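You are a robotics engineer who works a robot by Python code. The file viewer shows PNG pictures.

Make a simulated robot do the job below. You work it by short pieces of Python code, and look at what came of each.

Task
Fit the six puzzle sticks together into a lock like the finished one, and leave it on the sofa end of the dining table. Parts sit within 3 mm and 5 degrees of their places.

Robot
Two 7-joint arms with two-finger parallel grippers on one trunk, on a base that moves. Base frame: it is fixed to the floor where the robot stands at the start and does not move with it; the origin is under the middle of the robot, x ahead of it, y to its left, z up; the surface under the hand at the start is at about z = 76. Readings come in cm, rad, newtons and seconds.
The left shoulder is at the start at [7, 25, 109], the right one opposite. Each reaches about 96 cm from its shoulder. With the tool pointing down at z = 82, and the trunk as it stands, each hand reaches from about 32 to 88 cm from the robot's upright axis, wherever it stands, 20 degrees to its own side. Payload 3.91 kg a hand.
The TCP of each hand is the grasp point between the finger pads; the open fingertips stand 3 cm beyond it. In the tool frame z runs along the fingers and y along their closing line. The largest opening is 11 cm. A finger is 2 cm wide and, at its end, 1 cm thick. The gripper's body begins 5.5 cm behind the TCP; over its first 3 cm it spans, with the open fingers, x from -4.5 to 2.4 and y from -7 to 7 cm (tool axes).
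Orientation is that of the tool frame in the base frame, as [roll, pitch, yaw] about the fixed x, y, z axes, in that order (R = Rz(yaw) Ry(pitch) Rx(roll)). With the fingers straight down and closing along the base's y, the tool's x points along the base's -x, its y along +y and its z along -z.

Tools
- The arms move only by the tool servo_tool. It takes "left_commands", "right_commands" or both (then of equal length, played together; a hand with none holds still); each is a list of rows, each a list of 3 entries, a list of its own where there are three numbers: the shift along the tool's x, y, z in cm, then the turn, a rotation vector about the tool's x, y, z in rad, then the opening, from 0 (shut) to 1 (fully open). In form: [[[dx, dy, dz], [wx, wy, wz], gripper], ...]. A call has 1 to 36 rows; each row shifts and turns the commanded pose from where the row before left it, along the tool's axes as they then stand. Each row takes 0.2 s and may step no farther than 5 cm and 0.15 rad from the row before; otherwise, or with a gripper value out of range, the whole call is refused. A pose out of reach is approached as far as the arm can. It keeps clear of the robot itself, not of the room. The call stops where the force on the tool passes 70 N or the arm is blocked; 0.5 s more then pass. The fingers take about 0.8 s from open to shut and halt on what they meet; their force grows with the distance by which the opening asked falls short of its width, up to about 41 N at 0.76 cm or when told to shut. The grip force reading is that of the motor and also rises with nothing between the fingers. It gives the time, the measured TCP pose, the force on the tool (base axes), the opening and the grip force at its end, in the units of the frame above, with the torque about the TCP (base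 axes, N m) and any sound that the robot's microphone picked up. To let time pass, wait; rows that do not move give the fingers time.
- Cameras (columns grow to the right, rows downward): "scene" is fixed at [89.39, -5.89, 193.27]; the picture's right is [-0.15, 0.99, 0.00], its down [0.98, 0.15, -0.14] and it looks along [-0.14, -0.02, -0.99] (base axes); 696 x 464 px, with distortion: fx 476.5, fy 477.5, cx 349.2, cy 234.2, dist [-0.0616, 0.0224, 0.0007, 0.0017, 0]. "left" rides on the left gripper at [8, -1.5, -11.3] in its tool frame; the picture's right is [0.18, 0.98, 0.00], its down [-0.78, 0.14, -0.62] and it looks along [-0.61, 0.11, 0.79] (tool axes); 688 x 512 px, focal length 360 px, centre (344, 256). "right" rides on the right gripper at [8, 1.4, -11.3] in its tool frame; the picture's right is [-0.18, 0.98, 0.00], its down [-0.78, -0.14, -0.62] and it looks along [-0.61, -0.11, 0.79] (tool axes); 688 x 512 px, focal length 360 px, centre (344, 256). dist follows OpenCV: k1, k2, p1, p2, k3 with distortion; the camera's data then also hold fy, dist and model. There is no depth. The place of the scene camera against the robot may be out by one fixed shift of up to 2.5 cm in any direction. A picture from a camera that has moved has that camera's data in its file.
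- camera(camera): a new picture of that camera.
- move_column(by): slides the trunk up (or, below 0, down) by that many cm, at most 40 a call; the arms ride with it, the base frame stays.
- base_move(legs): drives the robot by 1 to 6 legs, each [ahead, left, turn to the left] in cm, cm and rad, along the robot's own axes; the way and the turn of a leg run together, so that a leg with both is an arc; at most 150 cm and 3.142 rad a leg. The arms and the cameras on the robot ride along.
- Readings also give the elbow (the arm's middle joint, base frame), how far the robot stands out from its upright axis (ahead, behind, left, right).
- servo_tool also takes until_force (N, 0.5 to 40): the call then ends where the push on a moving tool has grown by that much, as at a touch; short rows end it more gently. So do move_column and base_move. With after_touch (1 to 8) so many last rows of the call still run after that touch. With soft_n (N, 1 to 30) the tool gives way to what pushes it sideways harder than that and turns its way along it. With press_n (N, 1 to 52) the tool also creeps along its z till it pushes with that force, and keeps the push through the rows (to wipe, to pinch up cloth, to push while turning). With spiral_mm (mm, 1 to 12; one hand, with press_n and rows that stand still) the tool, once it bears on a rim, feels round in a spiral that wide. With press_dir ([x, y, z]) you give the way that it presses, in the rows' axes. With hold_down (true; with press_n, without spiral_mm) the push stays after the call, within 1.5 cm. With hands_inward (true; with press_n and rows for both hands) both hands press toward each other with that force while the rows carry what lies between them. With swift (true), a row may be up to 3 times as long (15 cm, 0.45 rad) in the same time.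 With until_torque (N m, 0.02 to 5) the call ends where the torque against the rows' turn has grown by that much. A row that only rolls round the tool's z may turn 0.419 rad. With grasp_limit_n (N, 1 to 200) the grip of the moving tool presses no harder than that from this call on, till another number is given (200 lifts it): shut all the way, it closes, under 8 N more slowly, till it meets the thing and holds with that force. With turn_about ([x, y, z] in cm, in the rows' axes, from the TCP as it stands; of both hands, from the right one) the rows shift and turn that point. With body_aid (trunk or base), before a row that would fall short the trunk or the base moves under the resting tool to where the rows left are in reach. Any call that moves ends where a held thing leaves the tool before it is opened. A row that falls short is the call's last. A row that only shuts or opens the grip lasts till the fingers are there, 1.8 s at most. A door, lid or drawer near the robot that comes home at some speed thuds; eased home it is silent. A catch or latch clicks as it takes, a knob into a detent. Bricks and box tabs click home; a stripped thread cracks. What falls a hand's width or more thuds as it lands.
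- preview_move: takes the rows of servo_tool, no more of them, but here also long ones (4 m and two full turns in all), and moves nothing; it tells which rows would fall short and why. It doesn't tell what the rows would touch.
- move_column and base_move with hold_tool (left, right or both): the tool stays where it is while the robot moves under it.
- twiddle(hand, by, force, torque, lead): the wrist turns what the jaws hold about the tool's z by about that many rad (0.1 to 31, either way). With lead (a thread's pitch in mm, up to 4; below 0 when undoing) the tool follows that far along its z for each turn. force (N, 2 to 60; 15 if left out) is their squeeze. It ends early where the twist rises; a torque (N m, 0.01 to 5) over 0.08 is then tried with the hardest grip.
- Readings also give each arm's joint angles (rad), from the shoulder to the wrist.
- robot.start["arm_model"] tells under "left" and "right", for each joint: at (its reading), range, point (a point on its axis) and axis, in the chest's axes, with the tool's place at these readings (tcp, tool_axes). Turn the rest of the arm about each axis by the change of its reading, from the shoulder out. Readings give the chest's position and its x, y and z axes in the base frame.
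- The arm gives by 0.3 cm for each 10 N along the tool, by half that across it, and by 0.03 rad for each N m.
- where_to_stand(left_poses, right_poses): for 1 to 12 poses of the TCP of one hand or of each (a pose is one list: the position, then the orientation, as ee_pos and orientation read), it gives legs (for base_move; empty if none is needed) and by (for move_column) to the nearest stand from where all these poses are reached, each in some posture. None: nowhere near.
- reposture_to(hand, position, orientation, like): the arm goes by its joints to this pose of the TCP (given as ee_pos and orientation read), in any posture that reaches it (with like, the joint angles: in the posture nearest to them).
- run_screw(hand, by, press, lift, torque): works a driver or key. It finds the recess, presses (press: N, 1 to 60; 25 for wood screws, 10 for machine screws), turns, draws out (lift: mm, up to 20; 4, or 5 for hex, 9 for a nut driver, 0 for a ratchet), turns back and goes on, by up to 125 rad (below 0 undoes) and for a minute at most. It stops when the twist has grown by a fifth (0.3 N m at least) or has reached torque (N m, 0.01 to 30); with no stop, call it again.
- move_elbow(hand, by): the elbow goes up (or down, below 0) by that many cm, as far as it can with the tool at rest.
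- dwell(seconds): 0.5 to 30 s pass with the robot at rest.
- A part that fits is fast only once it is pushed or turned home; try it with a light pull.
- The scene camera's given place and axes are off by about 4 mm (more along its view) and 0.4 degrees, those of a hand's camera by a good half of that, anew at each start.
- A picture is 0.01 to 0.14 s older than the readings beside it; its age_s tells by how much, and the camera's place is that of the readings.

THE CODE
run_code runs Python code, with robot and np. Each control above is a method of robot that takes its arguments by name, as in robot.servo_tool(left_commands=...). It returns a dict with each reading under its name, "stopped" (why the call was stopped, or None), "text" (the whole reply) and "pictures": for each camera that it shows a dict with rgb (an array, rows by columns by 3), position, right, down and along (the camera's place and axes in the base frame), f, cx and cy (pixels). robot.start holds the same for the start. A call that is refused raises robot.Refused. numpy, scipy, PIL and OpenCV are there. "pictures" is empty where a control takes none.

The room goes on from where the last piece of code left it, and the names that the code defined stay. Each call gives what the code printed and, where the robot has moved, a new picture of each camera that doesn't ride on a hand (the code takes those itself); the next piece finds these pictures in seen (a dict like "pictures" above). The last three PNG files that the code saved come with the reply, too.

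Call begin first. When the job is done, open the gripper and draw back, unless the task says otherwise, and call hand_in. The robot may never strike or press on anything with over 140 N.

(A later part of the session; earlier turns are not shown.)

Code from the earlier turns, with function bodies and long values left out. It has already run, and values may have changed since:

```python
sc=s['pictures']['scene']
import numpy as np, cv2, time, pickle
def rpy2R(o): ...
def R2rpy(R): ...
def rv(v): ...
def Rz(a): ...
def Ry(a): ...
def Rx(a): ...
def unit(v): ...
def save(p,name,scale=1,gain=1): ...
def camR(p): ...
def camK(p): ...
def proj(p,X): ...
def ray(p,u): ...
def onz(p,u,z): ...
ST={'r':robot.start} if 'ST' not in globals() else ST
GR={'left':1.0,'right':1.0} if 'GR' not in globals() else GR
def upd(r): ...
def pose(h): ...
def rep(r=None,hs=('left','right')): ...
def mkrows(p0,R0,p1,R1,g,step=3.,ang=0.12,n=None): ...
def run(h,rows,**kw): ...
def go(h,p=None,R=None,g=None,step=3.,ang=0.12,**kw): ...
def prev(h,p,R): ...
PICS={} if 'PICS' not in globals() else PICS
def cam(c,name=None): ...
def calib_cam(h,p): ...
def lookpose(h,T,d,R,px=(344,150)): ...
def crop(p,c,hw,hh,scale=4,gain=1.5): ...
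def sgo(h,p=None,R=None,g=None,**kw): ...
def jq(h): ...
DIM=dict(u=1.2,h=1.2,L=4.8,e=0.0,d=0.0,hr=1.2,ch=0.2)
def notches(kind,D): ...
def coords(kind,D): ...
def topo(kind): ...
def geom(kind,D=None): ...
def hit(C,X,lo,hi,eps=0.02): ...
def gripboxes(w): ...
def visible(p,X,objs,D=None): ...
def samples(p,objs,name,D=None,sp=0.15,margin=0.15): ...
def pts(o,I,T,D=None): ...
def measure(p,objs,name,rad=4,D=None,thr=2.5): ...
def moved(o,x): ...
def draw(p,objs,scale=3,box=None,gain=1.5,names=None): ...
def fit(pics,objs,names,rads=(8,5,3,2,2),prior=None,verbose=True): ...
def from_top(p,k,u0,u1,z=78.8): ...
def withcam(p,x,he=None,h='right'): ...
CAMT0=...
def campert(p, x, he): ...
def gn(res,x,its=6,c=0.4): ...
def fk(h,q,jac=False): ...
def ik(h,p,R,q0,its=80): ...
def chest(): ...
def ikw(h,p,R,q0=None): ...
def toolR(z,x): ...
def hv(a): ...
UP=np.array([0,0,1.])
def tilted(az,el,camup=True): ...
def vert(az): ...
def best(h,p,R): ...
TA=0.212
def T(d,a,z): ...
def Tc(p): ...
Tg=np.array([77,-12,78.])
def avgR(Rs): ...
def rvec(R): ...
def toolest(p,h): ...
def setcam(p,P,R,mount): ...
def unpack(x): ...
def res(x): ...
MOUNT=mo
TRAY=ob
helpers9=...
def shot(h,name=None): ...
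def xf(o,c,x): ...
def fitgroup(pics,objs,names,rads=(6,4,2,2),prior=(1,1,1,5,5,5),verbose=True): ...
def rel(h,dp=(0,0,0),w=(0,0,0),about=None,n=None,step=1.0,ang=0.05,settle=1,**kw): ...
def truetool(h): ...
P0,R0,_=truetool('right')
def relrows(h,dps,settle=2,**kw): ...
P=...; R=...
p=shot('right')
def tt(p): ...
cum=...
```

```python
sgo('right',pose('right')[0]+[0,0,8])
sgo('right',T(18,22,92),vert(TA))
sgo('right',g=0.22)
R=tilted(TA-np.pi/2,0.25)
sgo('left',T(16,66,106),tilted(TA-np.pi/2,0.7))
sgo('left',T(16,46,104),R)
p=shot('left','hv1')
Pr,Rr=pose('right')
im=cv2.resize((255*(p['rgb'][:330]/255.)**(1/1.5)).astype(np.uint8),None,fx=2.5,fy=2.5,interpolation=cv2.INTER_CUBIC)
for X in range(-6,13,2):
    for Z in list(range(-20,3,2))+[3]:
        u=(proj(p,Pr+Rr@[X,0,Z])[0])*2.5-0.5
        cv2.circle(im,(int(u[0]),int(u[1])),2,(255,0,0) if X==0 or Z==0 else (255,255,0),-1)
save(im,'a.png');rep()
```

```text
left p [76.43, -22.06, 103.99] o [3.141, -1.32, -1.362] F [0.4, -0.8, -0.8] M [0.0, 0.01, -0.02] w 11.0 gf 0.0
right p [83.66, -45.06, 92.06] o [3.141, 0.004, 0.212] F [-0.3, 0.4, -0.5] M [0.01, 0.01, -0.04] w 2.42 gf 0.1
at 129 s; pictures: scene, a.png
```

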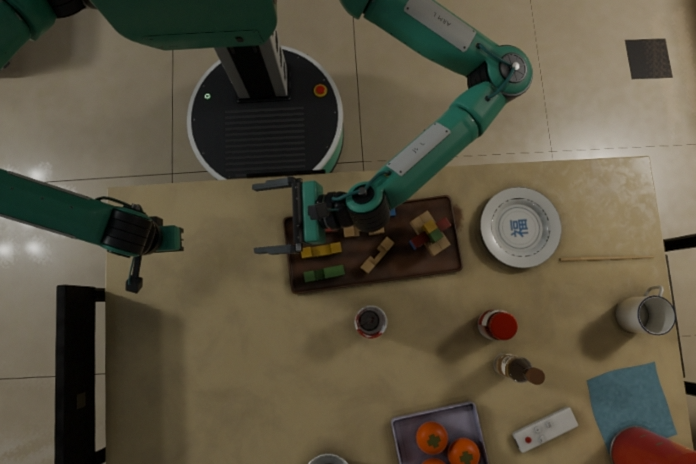

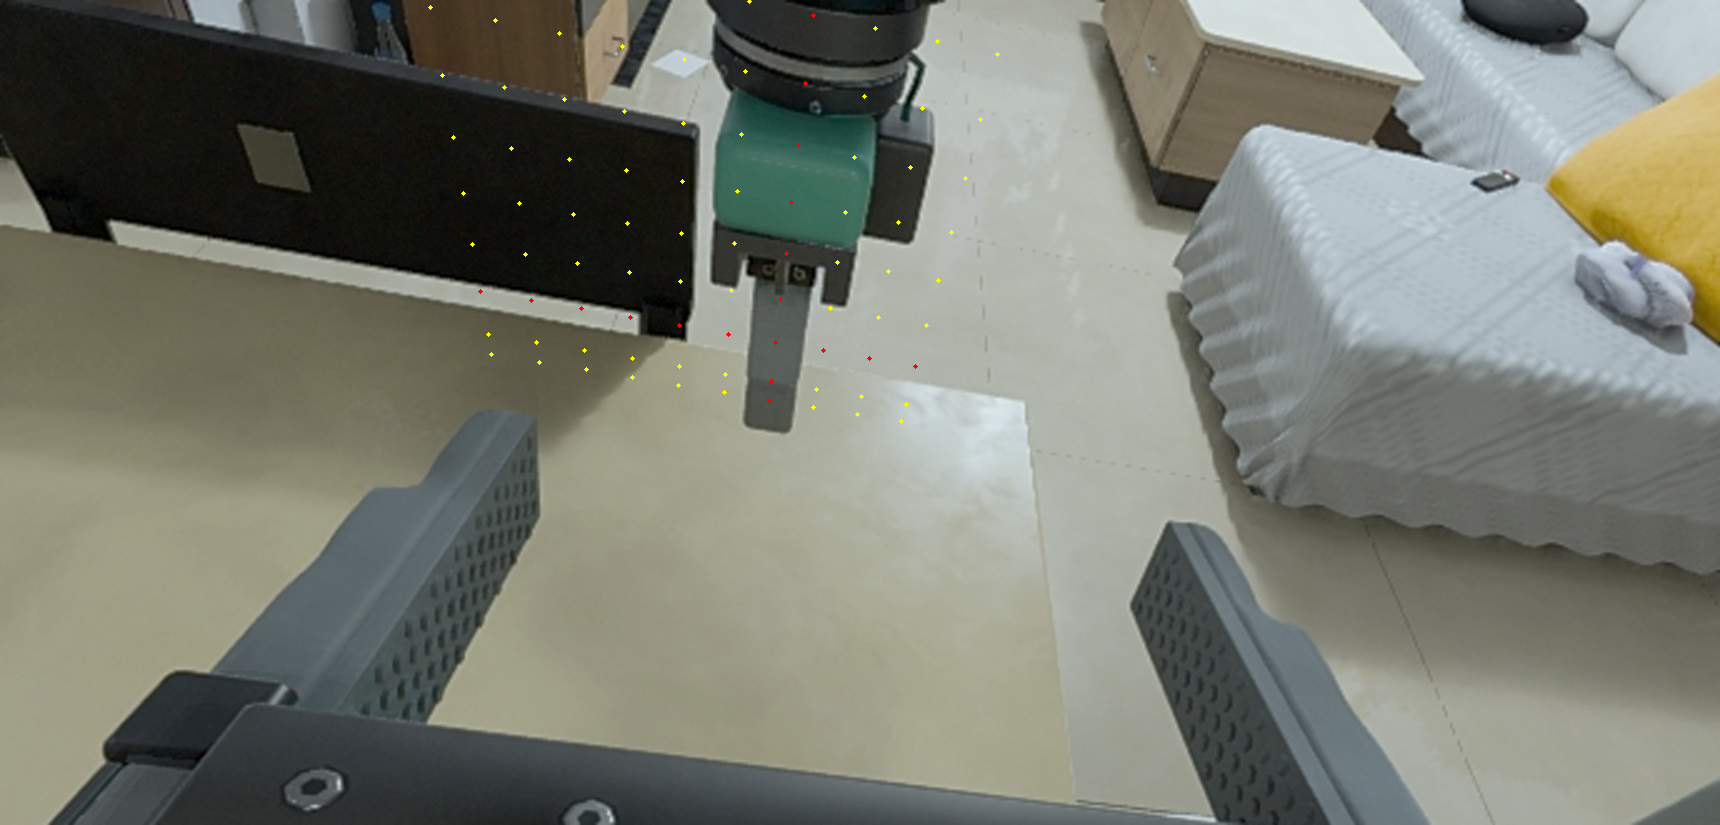

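```python
helpers10=r'''
HELD={} if 'HELD' not in globals() else HELD
def grip(h,w,rate=0.5,**kw):
    w0=ST['r'][h+'_grip_width'];g=w/11.
    n=int(min(30,max(1,np.ceil(abs(w-w0)/rate))));gs=np.clip(np.linspace(w0/11,g,n+1)[1:],0,1)
    GR[h]=float(np.clip(g,0,1))
    return run(h,[[[0,0,0],[0,0,0],float(a)] for a in gs]+[[[0,0,0],[0,0,0],GR[h]]],**kw)
def close(h,wobj,rate=0.35,**kw):
    w0=ST['r'][h+'_grip_width'];ws=list(np.arange(w0-rate,wobj-1.0,-rate))+[0]
    GR[h]=0.
    return run(h,[[[0,0,0],[0,0,0],float(max(0,a)/11)] for a in ws][-34:]+[[[0,0,0],[0,0,0],0.]],**kw)
def attach(h,name,tcp=None):
    P,R=tcp or pose(h);o=OBJ[name];HELD[h]=(name,R.T@(o['p']-P),R.T@o['R'])
def sync(p=None):
    for h,(n,a,b) in HELD.items():
        P,R=p['tcp'] if p is not None and p['h']==h else pose(h)
        OBJ[n]=dict(k=OBJ[n]['k'],p=P+R@a,R=R@b)
def toolfor(h,p,R):
    n,a,b=HELD[h];Rt=R@b.T;return np.asarray(p)-Rt@a,Rt
FLAT=[1,1,30,1000,1000,3]
def locate(h,names,rads=(8,5,3,2,2),prior=FLAT,img=None,name=None):
    p=shot(h,name);sync(p)
    OBJ.update(fit([p],OBJ,names,rads,prior))
    if img: save(draw(p,OBJ,None,names=names),img)
    return p
def inhand(h,img=None,rads=(10,6,3,2,2),prior=(3,3,3,20,20,20)):
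    n,a0,b0=HELD[h];p=locate(h,[n],rads,prior,img);attach(h,n,p['tcp'])
    print(' inhand shift',HELD[h][1]-a0,'rot mrad',rvec(HELD[h][2]@b0.T)*1000);return p
def fine(h,P,R=None,step=0.6,ang=0.04,**kw):
    r=sgo(h,P,R,step=step,ang=ang,**kw);return r
def refine(h,P,R):
    p=shot(h);Pe,Re=p['tcp'];return rel(h,P-Pe,rvec(R@Re.T))
'''
exec(helpers10);open('h10.py','w').write(helpers10)
OBJ=dict(TRAY)
sgo('right',T(8,12,100),vert(TA+1.2))
sgo('left',T(16,58,102),tilted(TA-np.pi/2,0.9))
o=OBJ['w1'];a=o['R'][:,0]
R=toolR(-UP,a)
P=o['p']+a*3.6;P[2]=76.515+0.4+3
sgo('left',P+[0,0,10],R,g=4.2/11)
sgo('left',P+[0,0,4],R)
locate('left',['w1'],img='a.png');rep();print(jq('left'))
```

```text
w1 n 342 med 0.17 inl 0.94 p [71.891 -3.738 77.683] rpy [-0.     0.    -1.296] sd [0.007 0.015 0.024 0.001 0.001 0.001]
left p [72.72, -7.23, 83.9] o [3.141, -0.005, -1.294] F [0.3, 0.3, 0.3] M [0.02, 0.0, 0.01] w 4.16 gf 0.1
right p [75.82, -56.99, 100.09] o [3.139, -0.006, 1.413] F [0.6, -0.2, 0.4] M [0.03, 0.01, 0.02] w 2.42 gf 0.0
[ 1.381  0.997 -1.656  1.962 -1.763  1.381 -0.51 ]
at 137 s; pictures: scene, a.png
```

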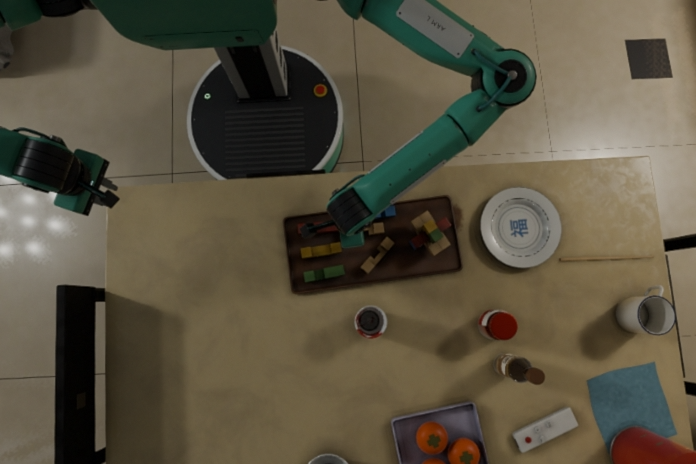

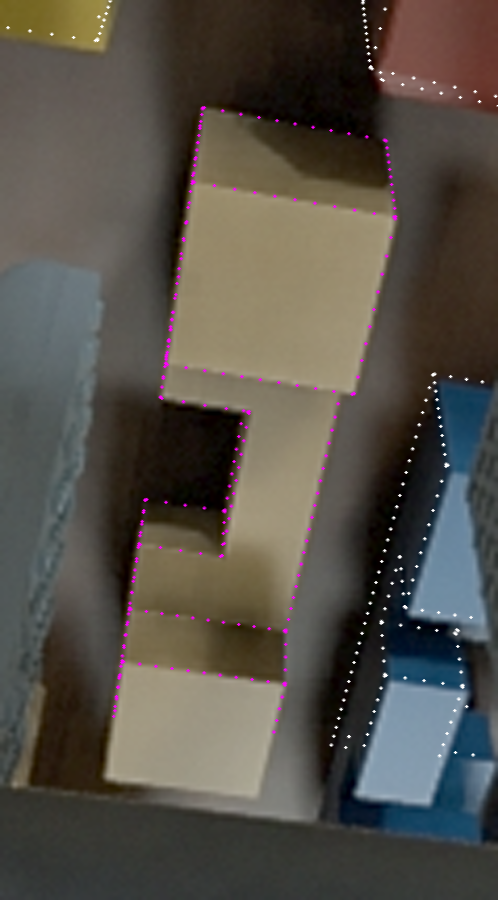

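```python
o=OBJ['w1'];a=o['R'][:,0];R=toolR(-UP,a);P=o['p']+a*3.6;P[2]=76.515+0.4+3
r=fine('left',P,R,step=0.5,until_force=5);rep(r,['left'])
r=close('left',2.35);rep(r,['left'])
attach('left','w1')
rel('left',[0,0,6]);inhand('left','a.png');rep(None,['left'])
```

```text
left p [72.95, -7.23, 80.02] o [3.139, 0.007, -1.3] F [-0.8, -0.8, -1.3] M [-0.04, -0.03, 0.01] w 4.16 gf 0.1
left p [73.16, -7.2, 79.95] o [3.139, 0.007, -1.302] F [-0.1, -0.5, -0.4] M [-0.01, 0.02, -0.01] w 2.26 gf 39.8
w1 n 133 med 0.13 inl 0.94 p [72.004 -3.894 83.54 ] rpy [ 0.001 -0.003 -1.298] sd [0.018 0.029 0.052 0.005 0.009 0.003]
 inhand shift [ 0.054 -0.272  0.055] rot mrad [0.361 3.227 2.038]
left p [72.99, -7.41, 85.86] o [3.139, 0.007, -1.302] F [1.0, 0.3, -0.4] M [0.02, -0.02, 0.0] w 2.26 gf 40.4
at 143 s; pictures: scene, a.png
```

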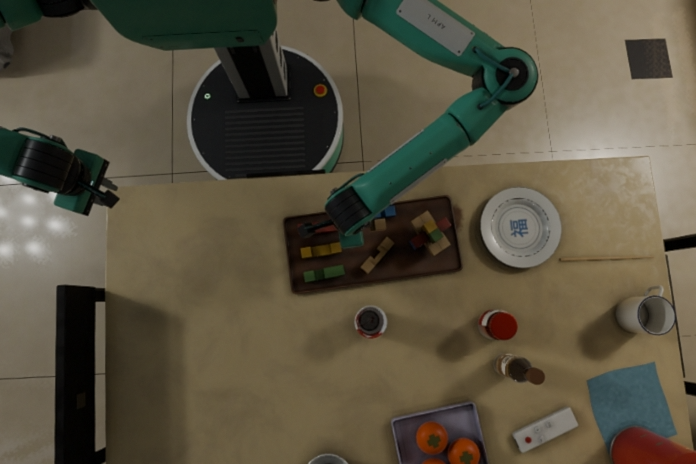

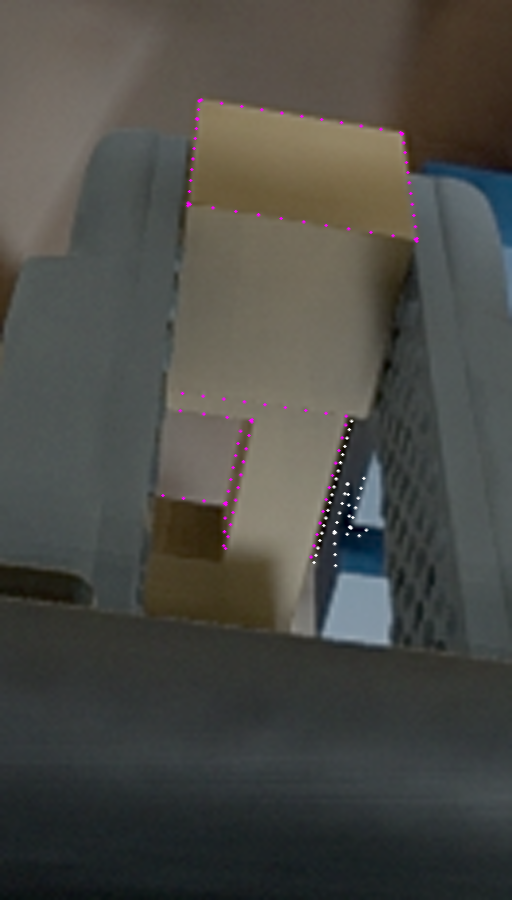

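```python
print(HELD['left'][1])
def setdown(h,p,R,hover=3.0,force=2.5,img=None):
    P,Rt=toolfor(h,p,R)
    sgo(h,P+[0,0,hover],Rt)
    fine(h,P+[0,0,0.6],Rt)
    refine(h,P+[0,0,0.4],Rt)
    r=relrows(h,[[0,0,-0.06]]*11,0,until_force=force)
    print(r['stopped']);rep(r,[h]);p=shot(h);sync(p);n=HELD[h][0];print('obj',OBJ[n]['p'],R2rpy(OBJ[n]['R']))
def release(h,w,rate=0.3):
    r=grip(h,w,rate);HELD.pop(h);return r
sgo('left',pose('left')[0]+[0,0,4])
AZF=1.4
Rw=Rz(AZF+np.pi/2)   # b = hv(AZF+pi)
pw=T(31,36,76+1.175)
P,Rt=toolfor('left',pw,Rw);print(ikw('left',P,Rt))
sgo('left',P+[0,0,10],Rt)
setdown('left',pw,Rw)
```

```text
[-3.605  0.027  2.349]
(array([ 1.41 ,  0.295, -1.756,  1.336, -1.68 ,  1.306, -2.447]), np.float64(3.3780383624668223e-16), np.float64(0.5547950224317124), array([ 64.903,  -2.187, 108.151]))
STOP stopped in row 10 (left hand): the force on the tool changed by as much as was asked; the commanded pose now lies on the row's line, as far along as the tool got
stopped in row 10 (left hand): the force on the tool changed by as much as was asked; the commanded pose now lies on the row's line, as far along as the tool got
STOPPED: stopped in row 10 (left hand): the force on the tool changed by as much as was asked; the commanded pose now lies on the row's line, as far along as the tool got
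left p [89.68, -27.95, 79.43] o [3.138, 0.014, 2.963] F [-0.4, -0.4, 0.4] M [-0.02, 0.0, 0.01] w 2.26 gf 40.6
obj [ 93.205 -28.58   77.128] [-0.     0.003  2.966]
at 153 s; pictures: scene
```

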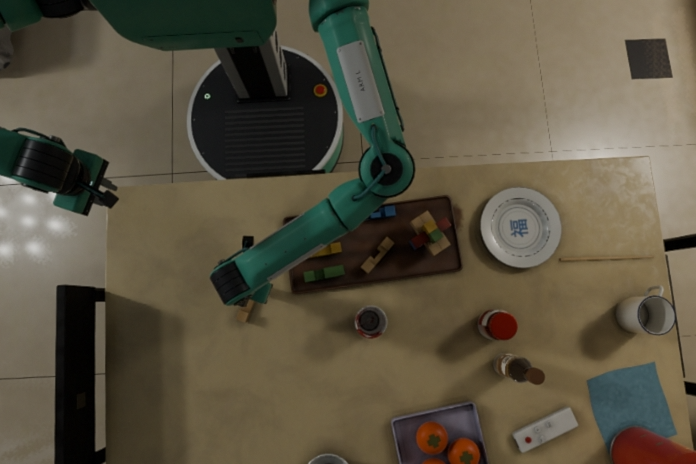

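```python
release('left',4.0)
rel('left',[0,0,8],step=2)
sgo('left',T(14,78,104),vert(TA+np.pi+0.3))
def flippose(o,zt,camup=True):
    b=o['R'][:,1];az=np.arctan2(-b[1],-b[0]);R=tilted(az,np.pi/4,camup)
    tip=o['p'].copy();tip+=R[:,2]*0.05
    return tip-3*R[:,2],R
P,R=flippose(OBJ['w1'],76)
print(P,ikw('right',P,R))
sgo('right',P-R[:,2]*8+[0,0,5],R,g=1.0)
sgo('right',P-R[:,2]*4,R)
locate('right',['w1'],img='a.png',prior=[1,1,1,1000,1000,3]);rep();print(jq('right'))
```

```text
[ 92.841 -30.634  79.214] (array([ 1.1  ,  0.445, -1.441,  1.421, -1.73 ,  0.673, -0.349]), np.float64(7.962894403759172e-16), np.float64(0.8468187034401393), array([ 74.831, -76.915,  98.565]))
w1 n 383 med 0.23 inl 0.92 p [ 93.247 -28.63   77.227] rpy [-0.     0.003  2.963] sd [0.005 0.011 0.03  0.001 0.001 0.002]
left p [67.68, 8.89, 104.26] o [3.14, 0.001, -2.625] F [-0.2, -0.4, 0.4] M [0.03, -0.02, -0.02] w 3.95 gf 0.1
right p [92.38, -33.48, 82.01] o [-3.141, -0.785, 1.394] F [1.2, -0.2, 0.1] M [0.02, -0.01, 0.0] w 11.02 gf 0.0
[ 1.415  0.518 -1.85   1.543 -1.499  0.438 -0.278]
at 164 s; pictures: scene, a.png
```

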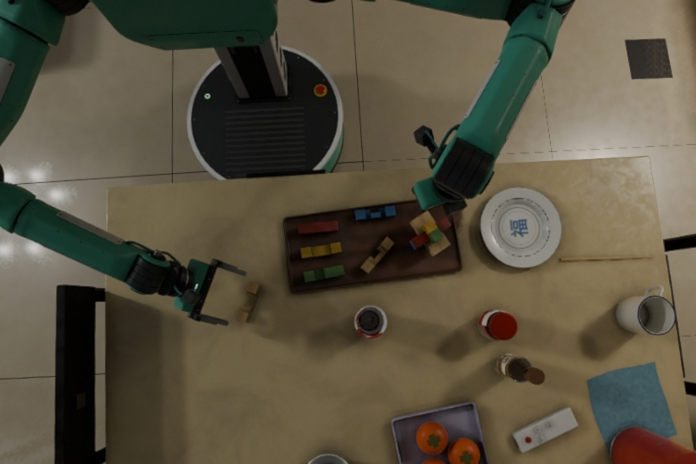

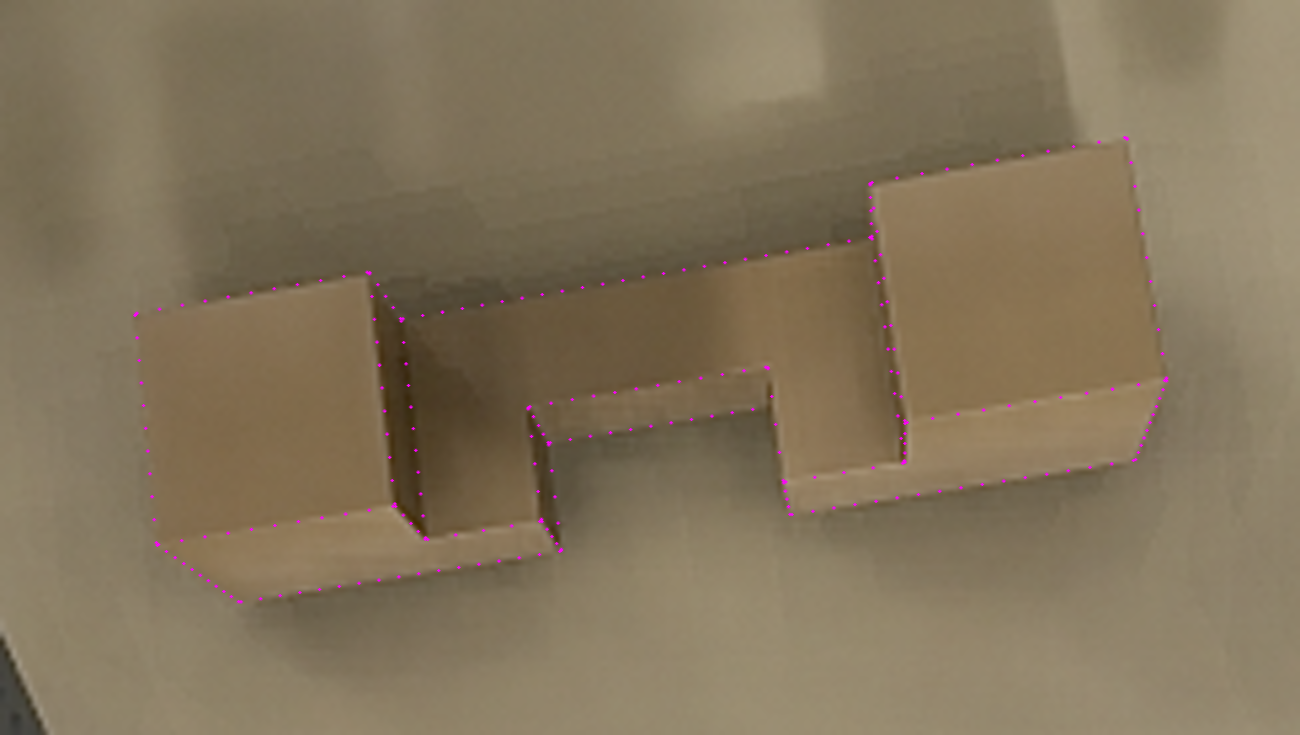

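```python
def roll(h,a,n=None):
    n=n or int(np.ceil(abs(a)/0.2));rows=[[[0,0,0],[0,0,a/n],GR[h]]]*n
    t=robot.preview_move(**{h+'_commands':rows})['text']
    if 'every row is in reach' not in t: raise RuntimeError(t)
    return run(h,rows)
def flipgrab(n):
    P,R=flippose(OBJ[n],76);P=P+R[:,2]*0.15
    refine('right',P-R[:,2]*3,R)
    r=rel('right',R[:,2]*3,step=0.4,until_force=4);rep(r,['right'])
    if r['stopped']: raise RuntimeError('touch')
    r=close('right',9.6);rep(r,['right']);attach('right',n)
    rel('right',[0,0,9],step=1.5);inhand('right','a.png')
flipgrab('w1')
sgo('right',T(32,38,90),tilted(1.7,np.pi/4))
roll('right',np.pi);print(jq('right'));inhand('right','b.png')
```

```text
right p [92.93, -30.55, 79.33] o [-3.141, -0.785, 1.394] F [0.1, -0.2, -0.2] M [0.01, 0.01, 0.03] w 11.02 gf 0.1
right p [92.97, -30.6, 79.31] o [-3.14, -0.785, 1.391] F [-0.1, 0.2, 0.8] M [0.0, 0.05, -0.02] w 9.52 gf 39.9
w1 n 337 med 0.16 inl 0.92 p [ 93.271 -28.585  86.119] rpy [-0.005 -0.002  2.968] sd [0.006 0.008 0.027 0.004 0.007 0.002]
 inhand shift [0.005 0.051 0.055] rot mrad [5.232 5.466 2.539]
[ 1.738  0.257 -2.161  1.302 -0.426  0.56   1.97 ]
w1 n 339 med 0.24 inl 0.88 p [ 93.756 -24.307  87.846] rpy [ 1.557 -0.005  0.131] sd [0.005 0.028 0.008 0.004 0.002 0.007]
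 inhand shift [-0.003  0.    -0.003] rot mrad [-0.376  2.283  0.699]
at 175 s; pictures: scene, a.png, b.png
```

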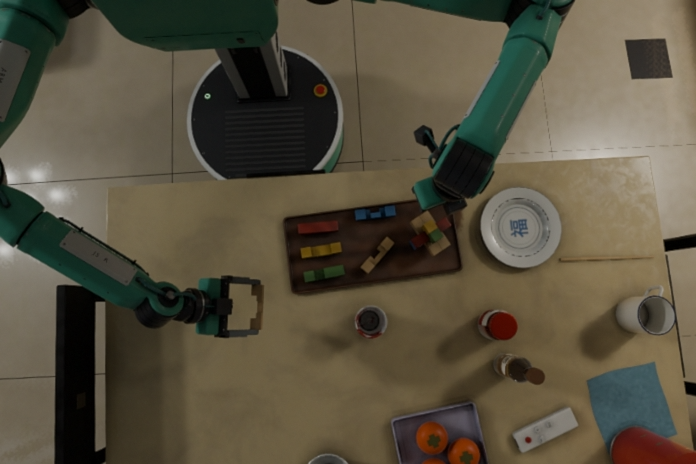

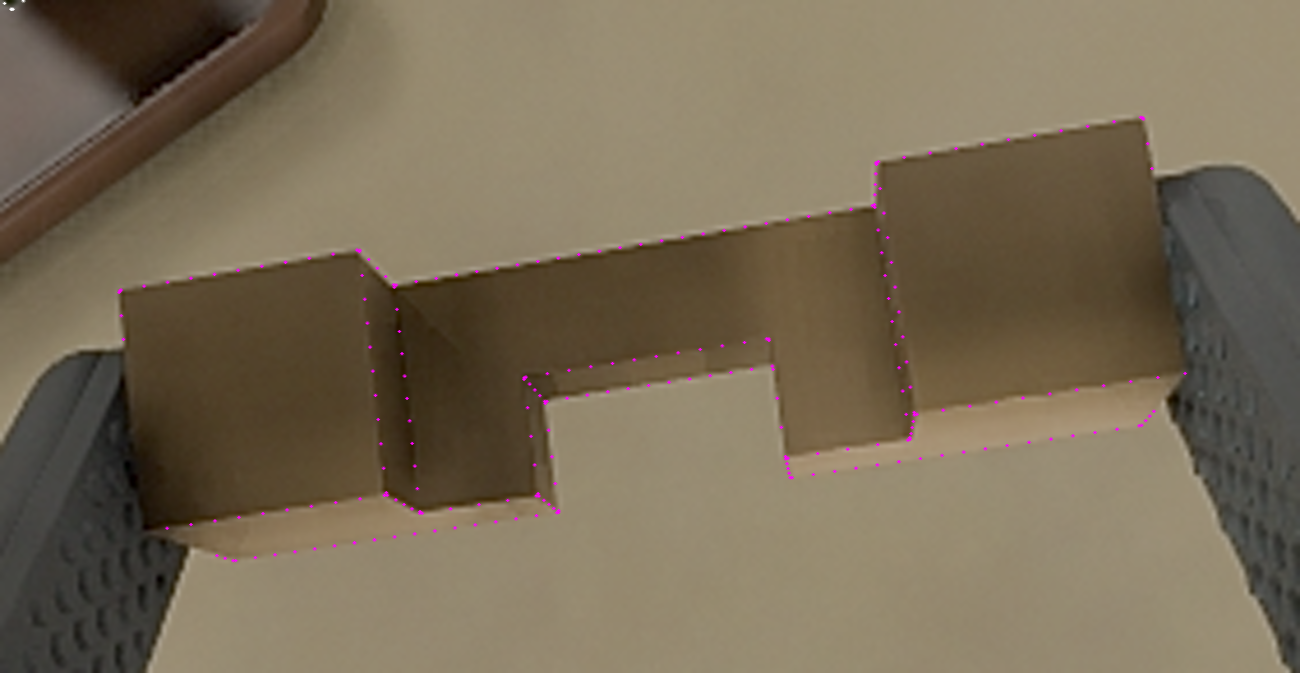

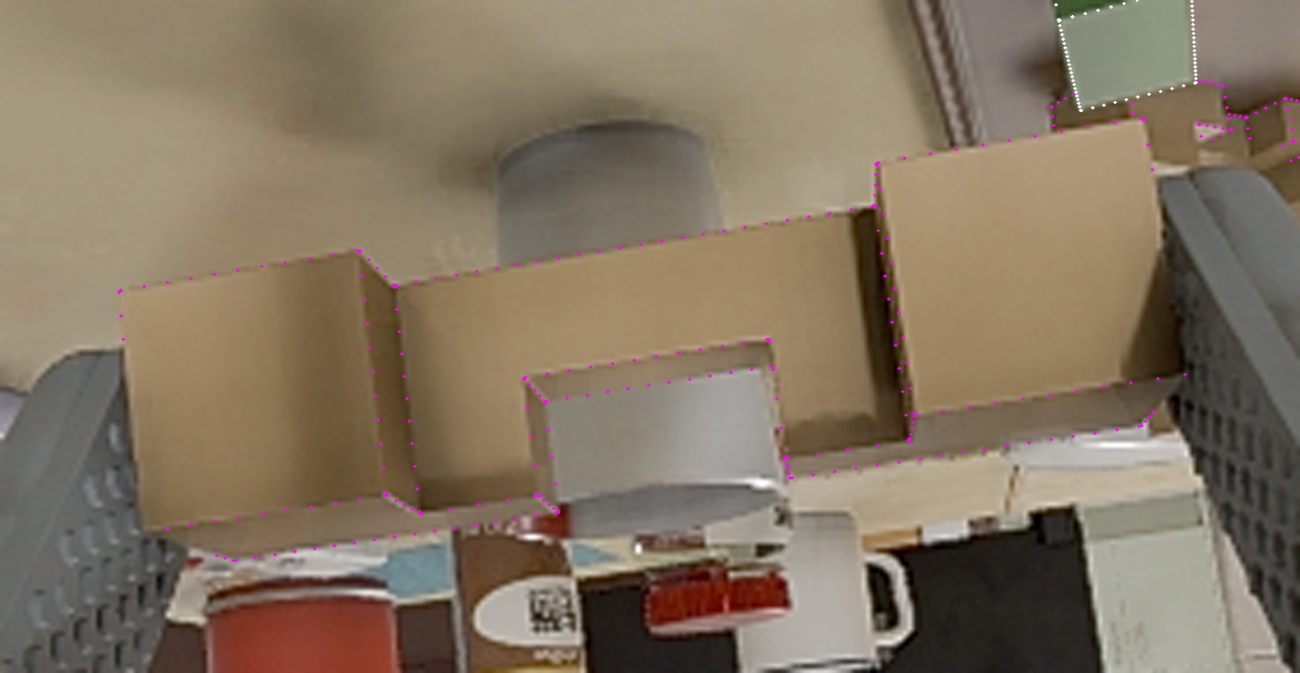

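```python
def tri(obs):
    A=np.zeros((3,3));b=np.zeros(3)
    for p,u in obs:
        d=unit(ray(p,u));M=np.eye(3)-np.outer(d,d);A+=M;b+=M@p['position']
    return np.linalg.solve(A,b)
sc2=dict(sc);sc2['position']=sc['position']+[0.3,1.3,0]
X=tri([(PICS['hv1'],(278,52)),(sc2,(66,285))]);print(Tc(X),proj(PICS['hv1'],X),proj(sc2,X))
X=tri([(PICS['hv1'],(276,125)),(sc2,(95,287))]);print(Tc(X))
print(Tc(ST['r']['right_elbow']),Tc(pose('right')[0]-pose('right')[1][:,2]*19))
```

```text
[25.171 -2.577 88.863] [[277.627  52.042]] [[ 65.889 284.734]]
[25.177 -2.672 76.29 ]
[  8.518  -0.391 119.98 ] [ 30.966  24.739 103.451]
at 175 s; pictures: none, as the robot has not moved
```

```python
Rw=Rz(0.13)@Rx(np.pi/2)
setdown('right',T(33,37,77.175),Rw)
release('right',11.0)
P,R=pose('right');rel('right',-R[:,2]*4+[0,0,1],step=1)
locate('right',['w1'],img='a.png')
rel('right',[0,0,8],step=2);roll('right',-np.pi)
P,R=flippose(OBJ['w2'],76.5);print(P,ikw('right',P,R))
sgo('right',P-R[:,2]*8+[0,0,5],R)
sgo('right',P-R[:,2]*4,R)
locate('right',['w2'],img='b.png');rep();print(jq('right'))
```

```text
STOP stopped in row 11 (right hand): the force on the tool changed by as much as was asked; the commanded pose now lies on the row's line, as far along as the tool got
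stopped in row 11 (right hand): the force on the tool changed by as much as was asked; the commanded pose now lies on the row's line, as far along as the tool got
STOPPED: stopped in row 11 (right hand): the force on the tool changed by as much as was asked; the commanded pose now lies on the row's line, as far along as the tool got
right p [95.24, -29.59, 79.18] o [3.139, 0.794, -1.438] F [0.7, 0.7, 1.0] M [0.06, -0.03, 0.03] w 9.52 gf 40.1
obj [ 95.036 -27.424  77.171] [ 1.57  -0.     0.133]
w1 n 380 med 0.19 inl 0.84 p [ 95.116 -27.483  77.158] rpy [ 1.571 -0.001  0.133] sd [0.005 0.025 0.01  0.001 0.001 0.005]
[76.401 -1.452 79.776] (array([ 1.26 , -0.276, -1.79 ,  1.167, -2.48 ,  0.807,  1.045]), np.float64(1.4685072317314404e-15), np.float64(0.12592029690448348), array([ 72.082, -48.626, 102.263]))
w2 n 381 med 0.15 inl 0.94 p [77.515  0.379 77.655] rpy [-0.     0.     2.577] sd [0.005 0.008 0.019 0.001 0.001 0.002]
left p [67.66, 8.9, 104.27] o [3.14, 0.001, -2.625] F [0.3, 0.8, 0.7] M [-0.01, 0.0, -0.03] w 3.95 gf 0.1
right p [74.71, -3.94, 82.63] o [-3.14, -0.79, 1.008] F [0.3, -0.2, -0.5] M [-0.01, 0.01, -0.01] w 11.01 gf 0.1
[ 1.367 -0.22  -1.861  1.351 -2.482  0.845  1.204]
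at 193 s; pictures: scene, a.png, b.png
```

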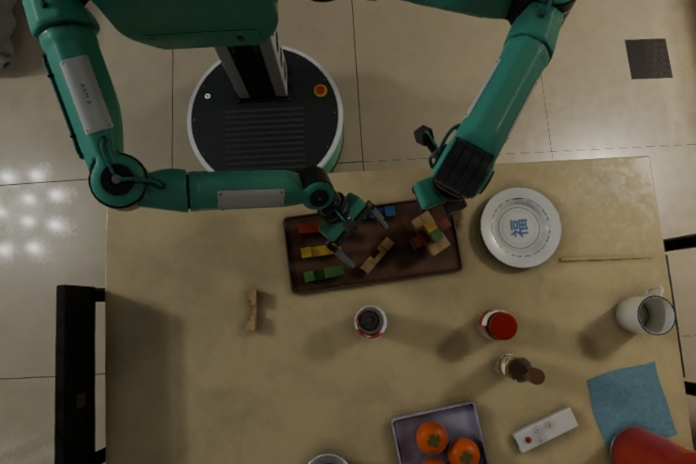

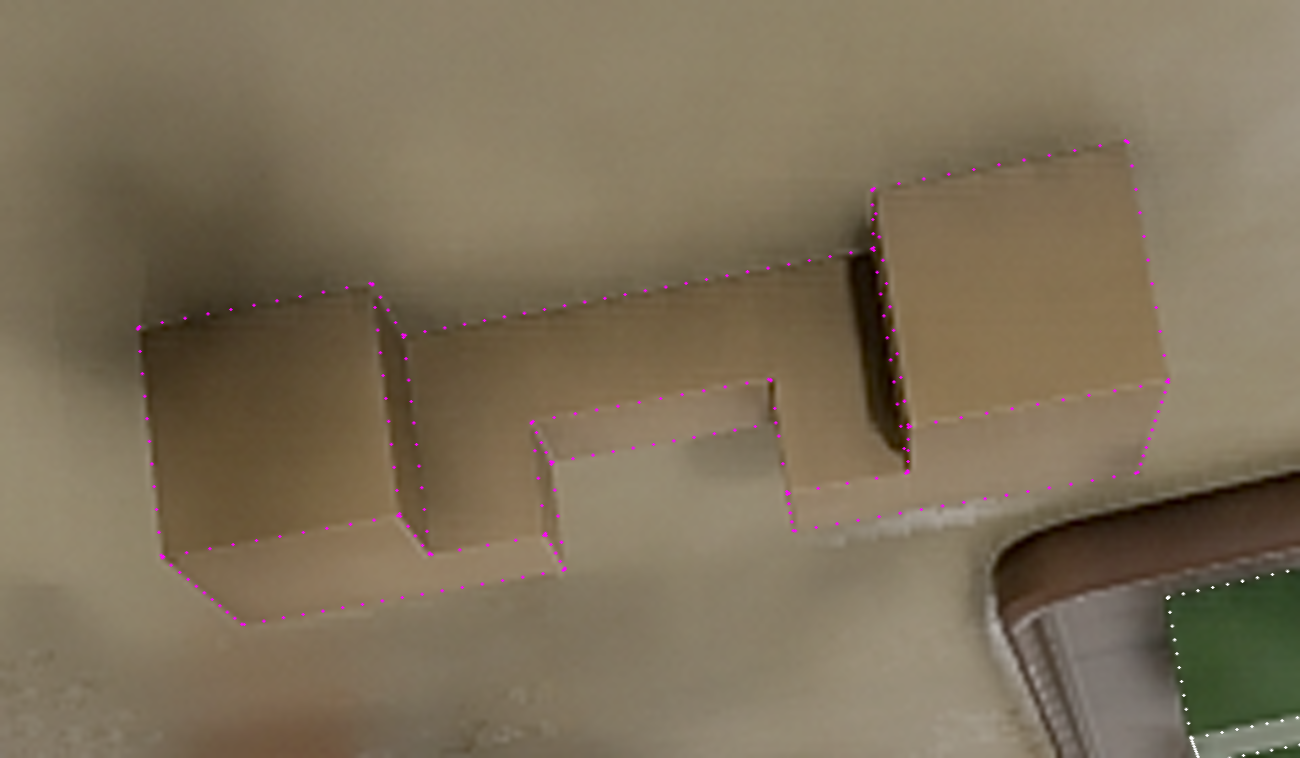

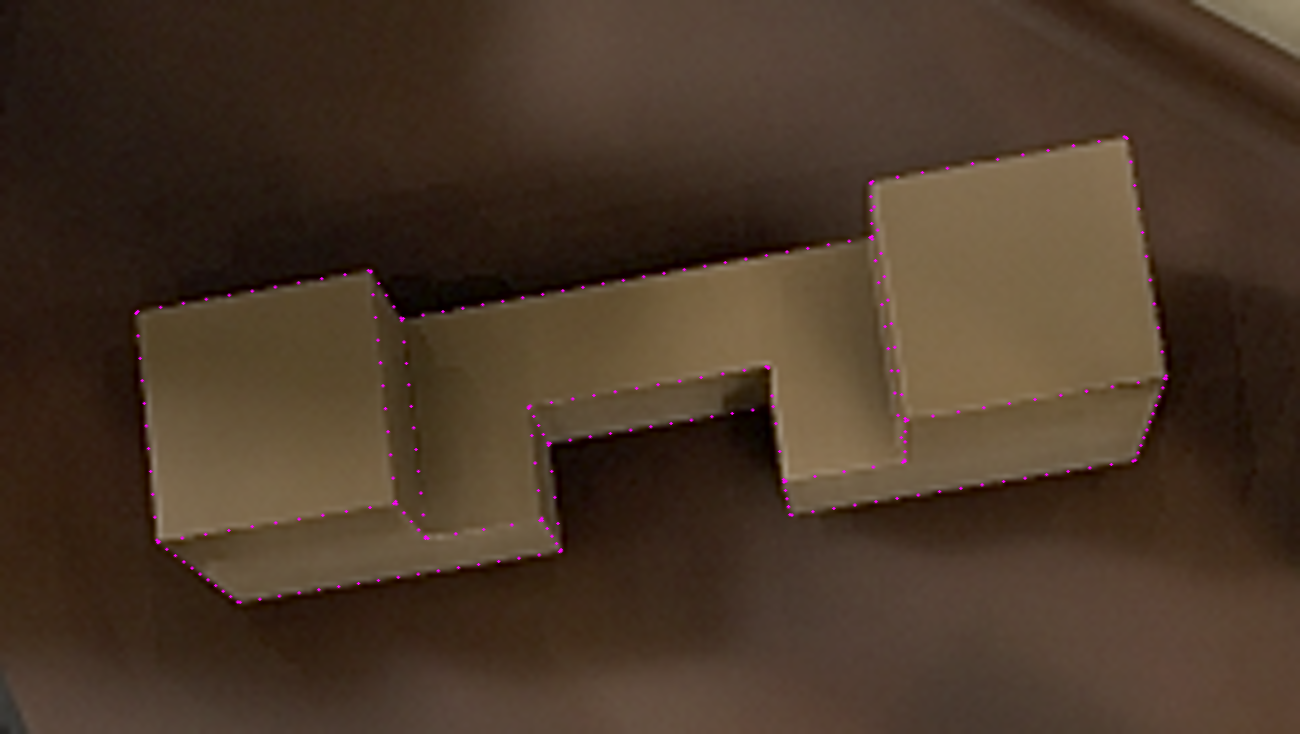

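```python
flipgrab('w2')
sgo('right',T(28,38,91),tilted(1.7,np.pi/4))
roll('right',np.pi);print(jq('right'));inhand('right')
setdown('right',T(35,31,77.175),Rw)
release('right',11.0)
P,R=pose('right');rel('right',-R[:,2]*4+[0,0,1],step=1)
locate('right',['w2'],img='b.png')
rel('right',[0,0,8],step=2);roll('right',-np.pi)
def endpose(o,sgn,camup=True,back=1.3):
    a=o['R'][:,0]*sgn;az=np.arctan2(-a[1],-a[0]);R=tilted(az,np.pi/4,camup)
    tip=o['p']+a*(4.8-back-0.3);tip[2]-=0.1
    return tip-3*R[:,2],R
P,R=endpose(OBJ['green'],1);print(P,ikw('right',P,R))
sgo('right',P-R[:,2]*8+[0,0,5],R,g=3.8/11)
sgo('right',P-R[:,2]*4,R)
locate('right',['green'],img='c.png');rep();print(jq('right'))
```

```text
right p [76.59, -1.18, 79.58] o [3.137, -0.784, 1.009] F [-0.2, 0.0, -0.3] M [-0.01, -0.01, -0.01] w 11.01 gf 0.0
right p [76.44, -1.16, 79.83] o [3.137, -0.784, 1.009] F [0.5, -0.4, 0.7] M [0.04, 0.07, -0.01] w 9.49 gf 40.1
w2 n 282 med 0.33 inl 0.71 p [77.569  0.579 85.248] rpy [-0.006  0.065  2.574] sd [0.007 0.011 0.047 0.007 0.009 0.003]
 inhand shift [-0.741 -0.072  0.979] rot mrad [-44.382  12.511 -43.556]
[ 1.806  0.297 -2.203  1.477 -0.428  0.457  2.019]
w2 n 361 med 0.17 inl 0.94 p [ 89.584 -23.878  89.095] rpy [1.708 0.001 0.171] sd [0.005 0.026 0.006 0.005 0.002 0.006]
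 inhand shift [-0.259  0.015 -0.036] rot mrad [   8.545 -149.906   16.506]
STOP stopped in row 8 (right hand): the force on the tool changed by as much as was asked; the commanded pose now lies on the row's line, as far along as the tool got
stopped in row 8 (right hand): the force on the tool changed by as much as was asked; the commanded pose now lies on the row's line, as far along as the tool got
STOPPED: stopped in row 8 (right hand): the force on the tool changed by as much as was asked; the commanded pose now lies on the row's line, as far along as the tool got
right p [98.62, -36.0, 79.52] o [-3.137, 0.653, -1.487] F [-0.4, 1.3, 1.6] M [0.01, -0.05, 0.0] w 9.47 gf 41.1
obj [ 98.397 -32.696  77.24 ] [ 1.574 -0.     0.124]
w2 n 382 med 0.16 inl 0.95 p [ 98.386 -32.9    77.133] rpy [1.574 0.    0.125] sd [0.005 0.031 0.016 0.001 0.001 0.004]
[ 85.611 -16.642  79.711] (array([ 1.139,  0.099, -1.427,  1.119, -1.384,  0.916, -0.946]), np.float64(2.7264822176389676e-16), np.float64(0.5002530131156196), array([ 75.555, -63.03 ,  97.756]))
green n 329 med 0.24 inl 0.91 p [ 83.807 -11.532  77.732] rpy [-0.     0.    -1.224] sd [0.008 0.013 0.024 0.001 0.001 0.001]
left p [67.88, 8.89, 104.27] o [3.14, 0.001, -2.625] F [0.1, 0.0, -0.5] M [-0.01, 0.0, -0.01] w 3.95 gf 0.1
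right p [86.64, -19.39, 82.23] o [3.139, -0.786, 1.919] F [0.0, -0.3, -0.5] M [0.01, 0.0, -0.01] w 3.8 gf 0.1
[ 1.318  0.183 -1.681  1.213 -1.105  0.78  -0.993]
at 223 s; pictures: scene, a.png, b.png, c.png
```

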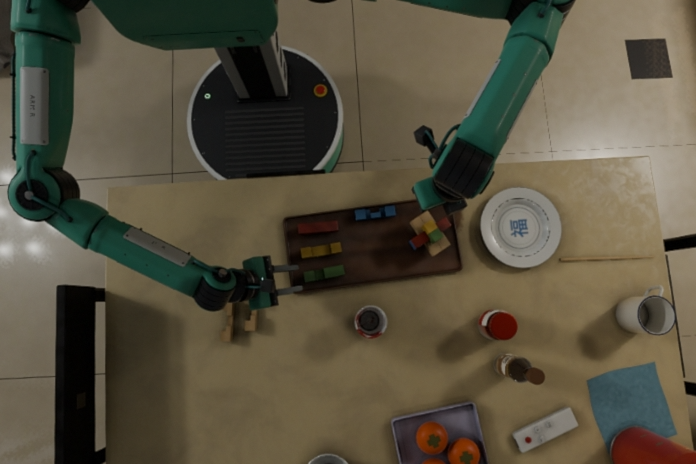

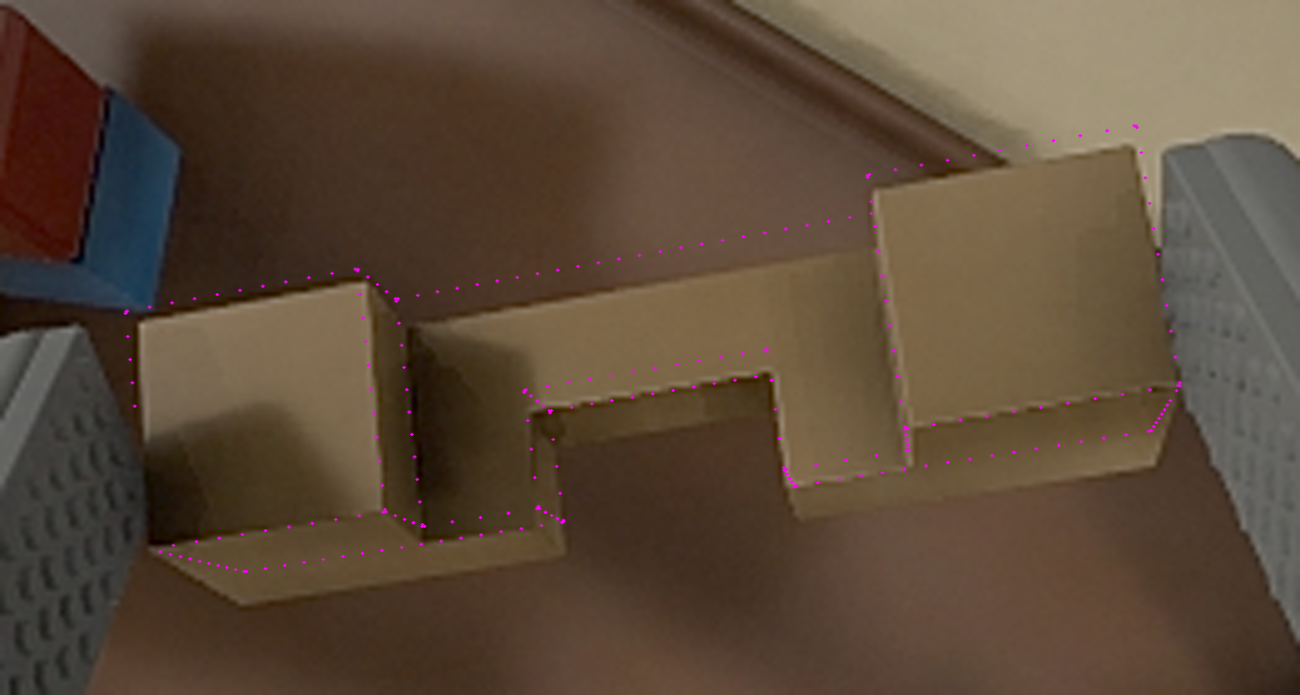

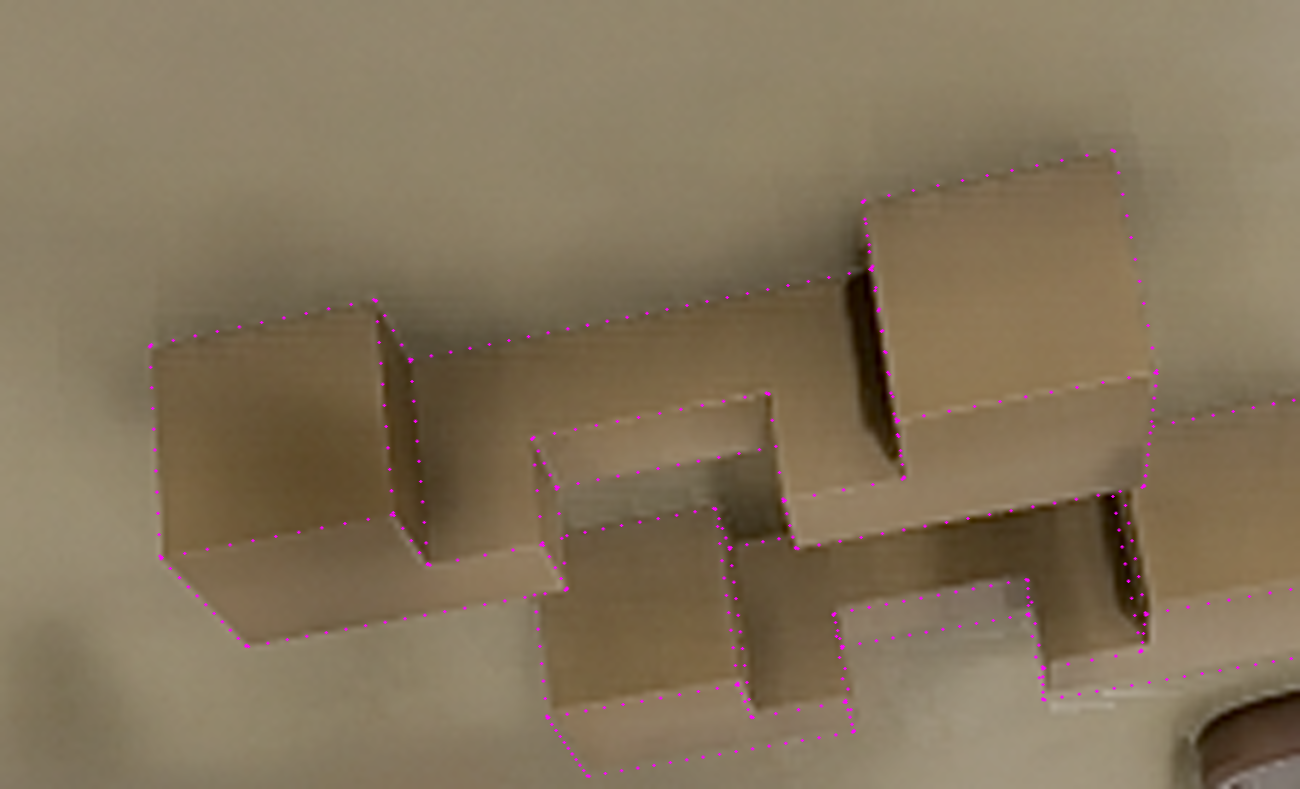

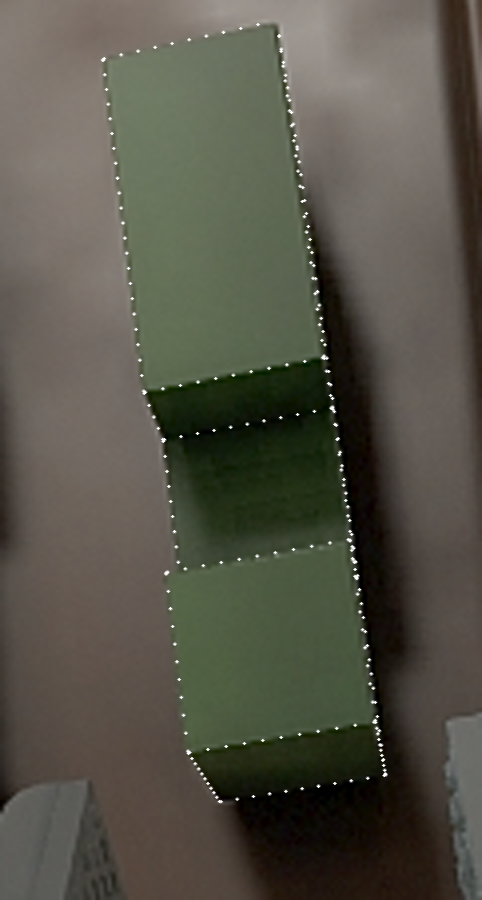

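```python
def endgrab(n,sgn):
    P,R=endpose(OBJ[n],sgn)
    refine('right',P-R[:,2]*3,R)
    r=rel('right',R[:,2]*3,step=0.4,until_force=4);rep(r,['right'])
    if r['stopped']: raise RuntimeError('touch')
    r=close('right',2.35);rep(r,['right']);attach('right',n)
    inhand('right')
    r=rel('right',[0,0,2],step=0.4);rep(r,['right']);inhand('right')
    r=rel('right',[0,0,10],step=1.5);inhand('right','a.png')
endgrab('green',1)
```

```text
right p [85.87, -16.51, 79.73] o [3.139, -0.786, 1.919] F [0.8, -0.4, 0.2] M [0.0, -0.03, -0.03] w 3.8 gf 0.0
right p [85.83, -16.72, 79.71] o [-3.14, -0.786, 1.916] F [-0.3, -0.6, 0.6] M [0.07, -0.01, 0.02] w 2.26 gf 40.2
green n 257 med 0.24 inl 0.96 p [ 83.967 -11.577  77.71 ] rpy [-0.007  0.    -1.208] sd [0.01  0.018 0.037 0.005 0.005 0.002]
 inhand shift [-0.19   0.082 -0.003] rot mrad [16.402  0.322 -5.641]
right p [85.83, -16.65, 81.75] o [-3.138, -0.785, 1.914] F [0.0, -0.3, 0.1] M [-0.01, -0.01, -0.02] w 2.26 gf 39.6
green n 264 med 0.22 inl 0.95 p [ 83.903 -11.552  79.618] rpy [-0.01  -0.001 -1.208] sd [0.009 0.015 0.032 0.005 0.004 0.002]
 inhand shift [-0.003  0.003 -0.007] rot mrad [ 1.609 -0.107 -0.234]
green n 255 med 0.14 inl 0.99 p [ 83.798 -11.433  89.693] rpy [-0.017  0.004 -1.212] sd [0.009 0.014 0.032 0.004 0.004 0.002]
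 inhand shift [-0.017 -0.019  0.049] rot mrad [1.848 4.384 8.257]
at 231 s; pictures: scene, a.png
```

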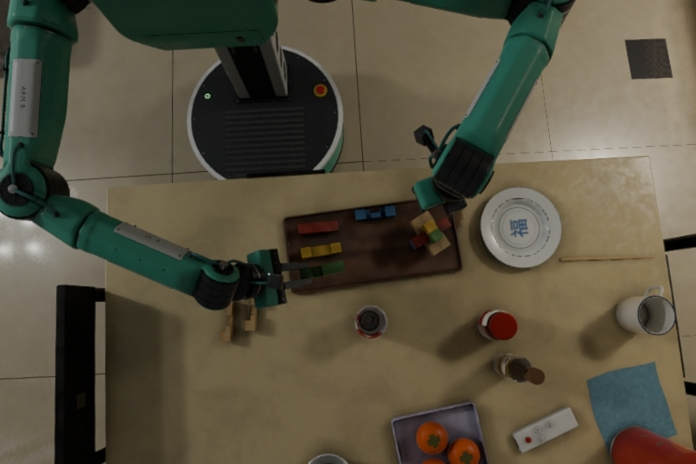

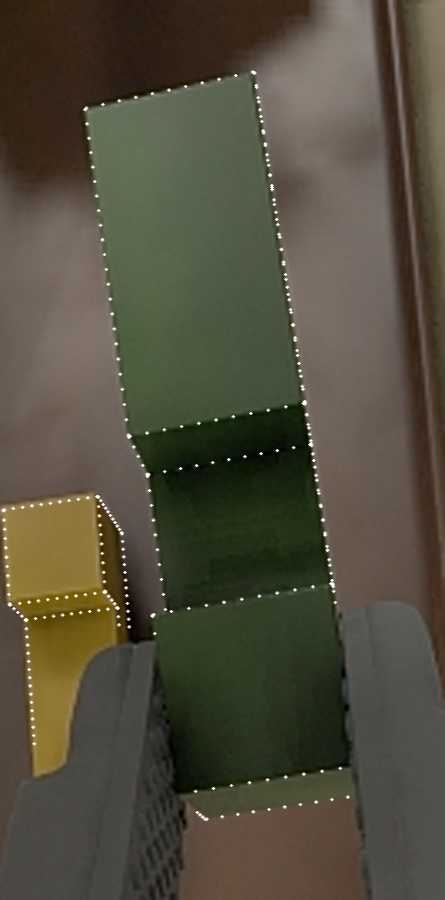

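```python
def upR(o,sgn):
    c=o['R'][:,2].copy();c[2]=0;c=unit(c);a=UP*sgn;return np.array([a,np.cross(c,a),c]).T
sgo('right',T(12,36,95),tilted(1.7,np.pi/4))
roll('right',np.pi);print(jq('right'));inhand('right','a.png')
print(OBJ['green']['R'])
assert OBJ['green']['R'][2,0]>0.98
setdown('right',T(7,38,80.8),upR(OBJ['green'],1))
inhand('right','b.png')
```

```text
[ 2.021  0.429 -2.285  2.051 -1.073  0.173  2.766]
green n 266 med 0.22 inl 0.95 p [ 74.824 -30.803  89.437] rpy [-1.056 -1.56   2.74 ] sd [0.005 0.031 0.015 0.004 0.002 0.005]
 inhand shift [ 0.005  0.005 -0.037] rot mrad [-5.749 -0.475  1.167]
[[-0.01  -0.994  0.113]
 [ 0.004 -0.113 -0.994]
 [ 1.    -0.009  0.005]]
STOP stopped in row 8 (right hand): the force on the tool changed by as much as was asked; the commanded pose now lies on the row's line, as far along as the tool got
stopped in row 8 (right hand): the force on the tool changed by as much as was asked; the commanded pose now lies on the row's line, as far along as the tool got
STOPPED: stopped in row 8 (right hand): the force on the tool changed by as much as was asked; the commanded pose now lies on the row's line, as far along as the tool got
right p [69.72, -33.89, 86.29] o [3.132, 0.795, -1.452] F [0.6, 0.5, 0.3] M [-0.03, 0.02, 0.02] w 2.26 gf 39.6
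obj [ 69.469 -31.655  80.853] [-2.942 -1.566 -1.656]
green n 268 med 0.13 inl 0.99 p [ 69.453 -31.634  80.845] rpy [-2.342 -1.563 -2.257] sd [0.005 0.03  0.014 0.004 0.002 0.004]
 inhand shift [-0.01   0.013  0.022] rot mrad [ 4.233 -0.471 -2.228]
at 242 s; pictures: scene, a.png, b.png
```

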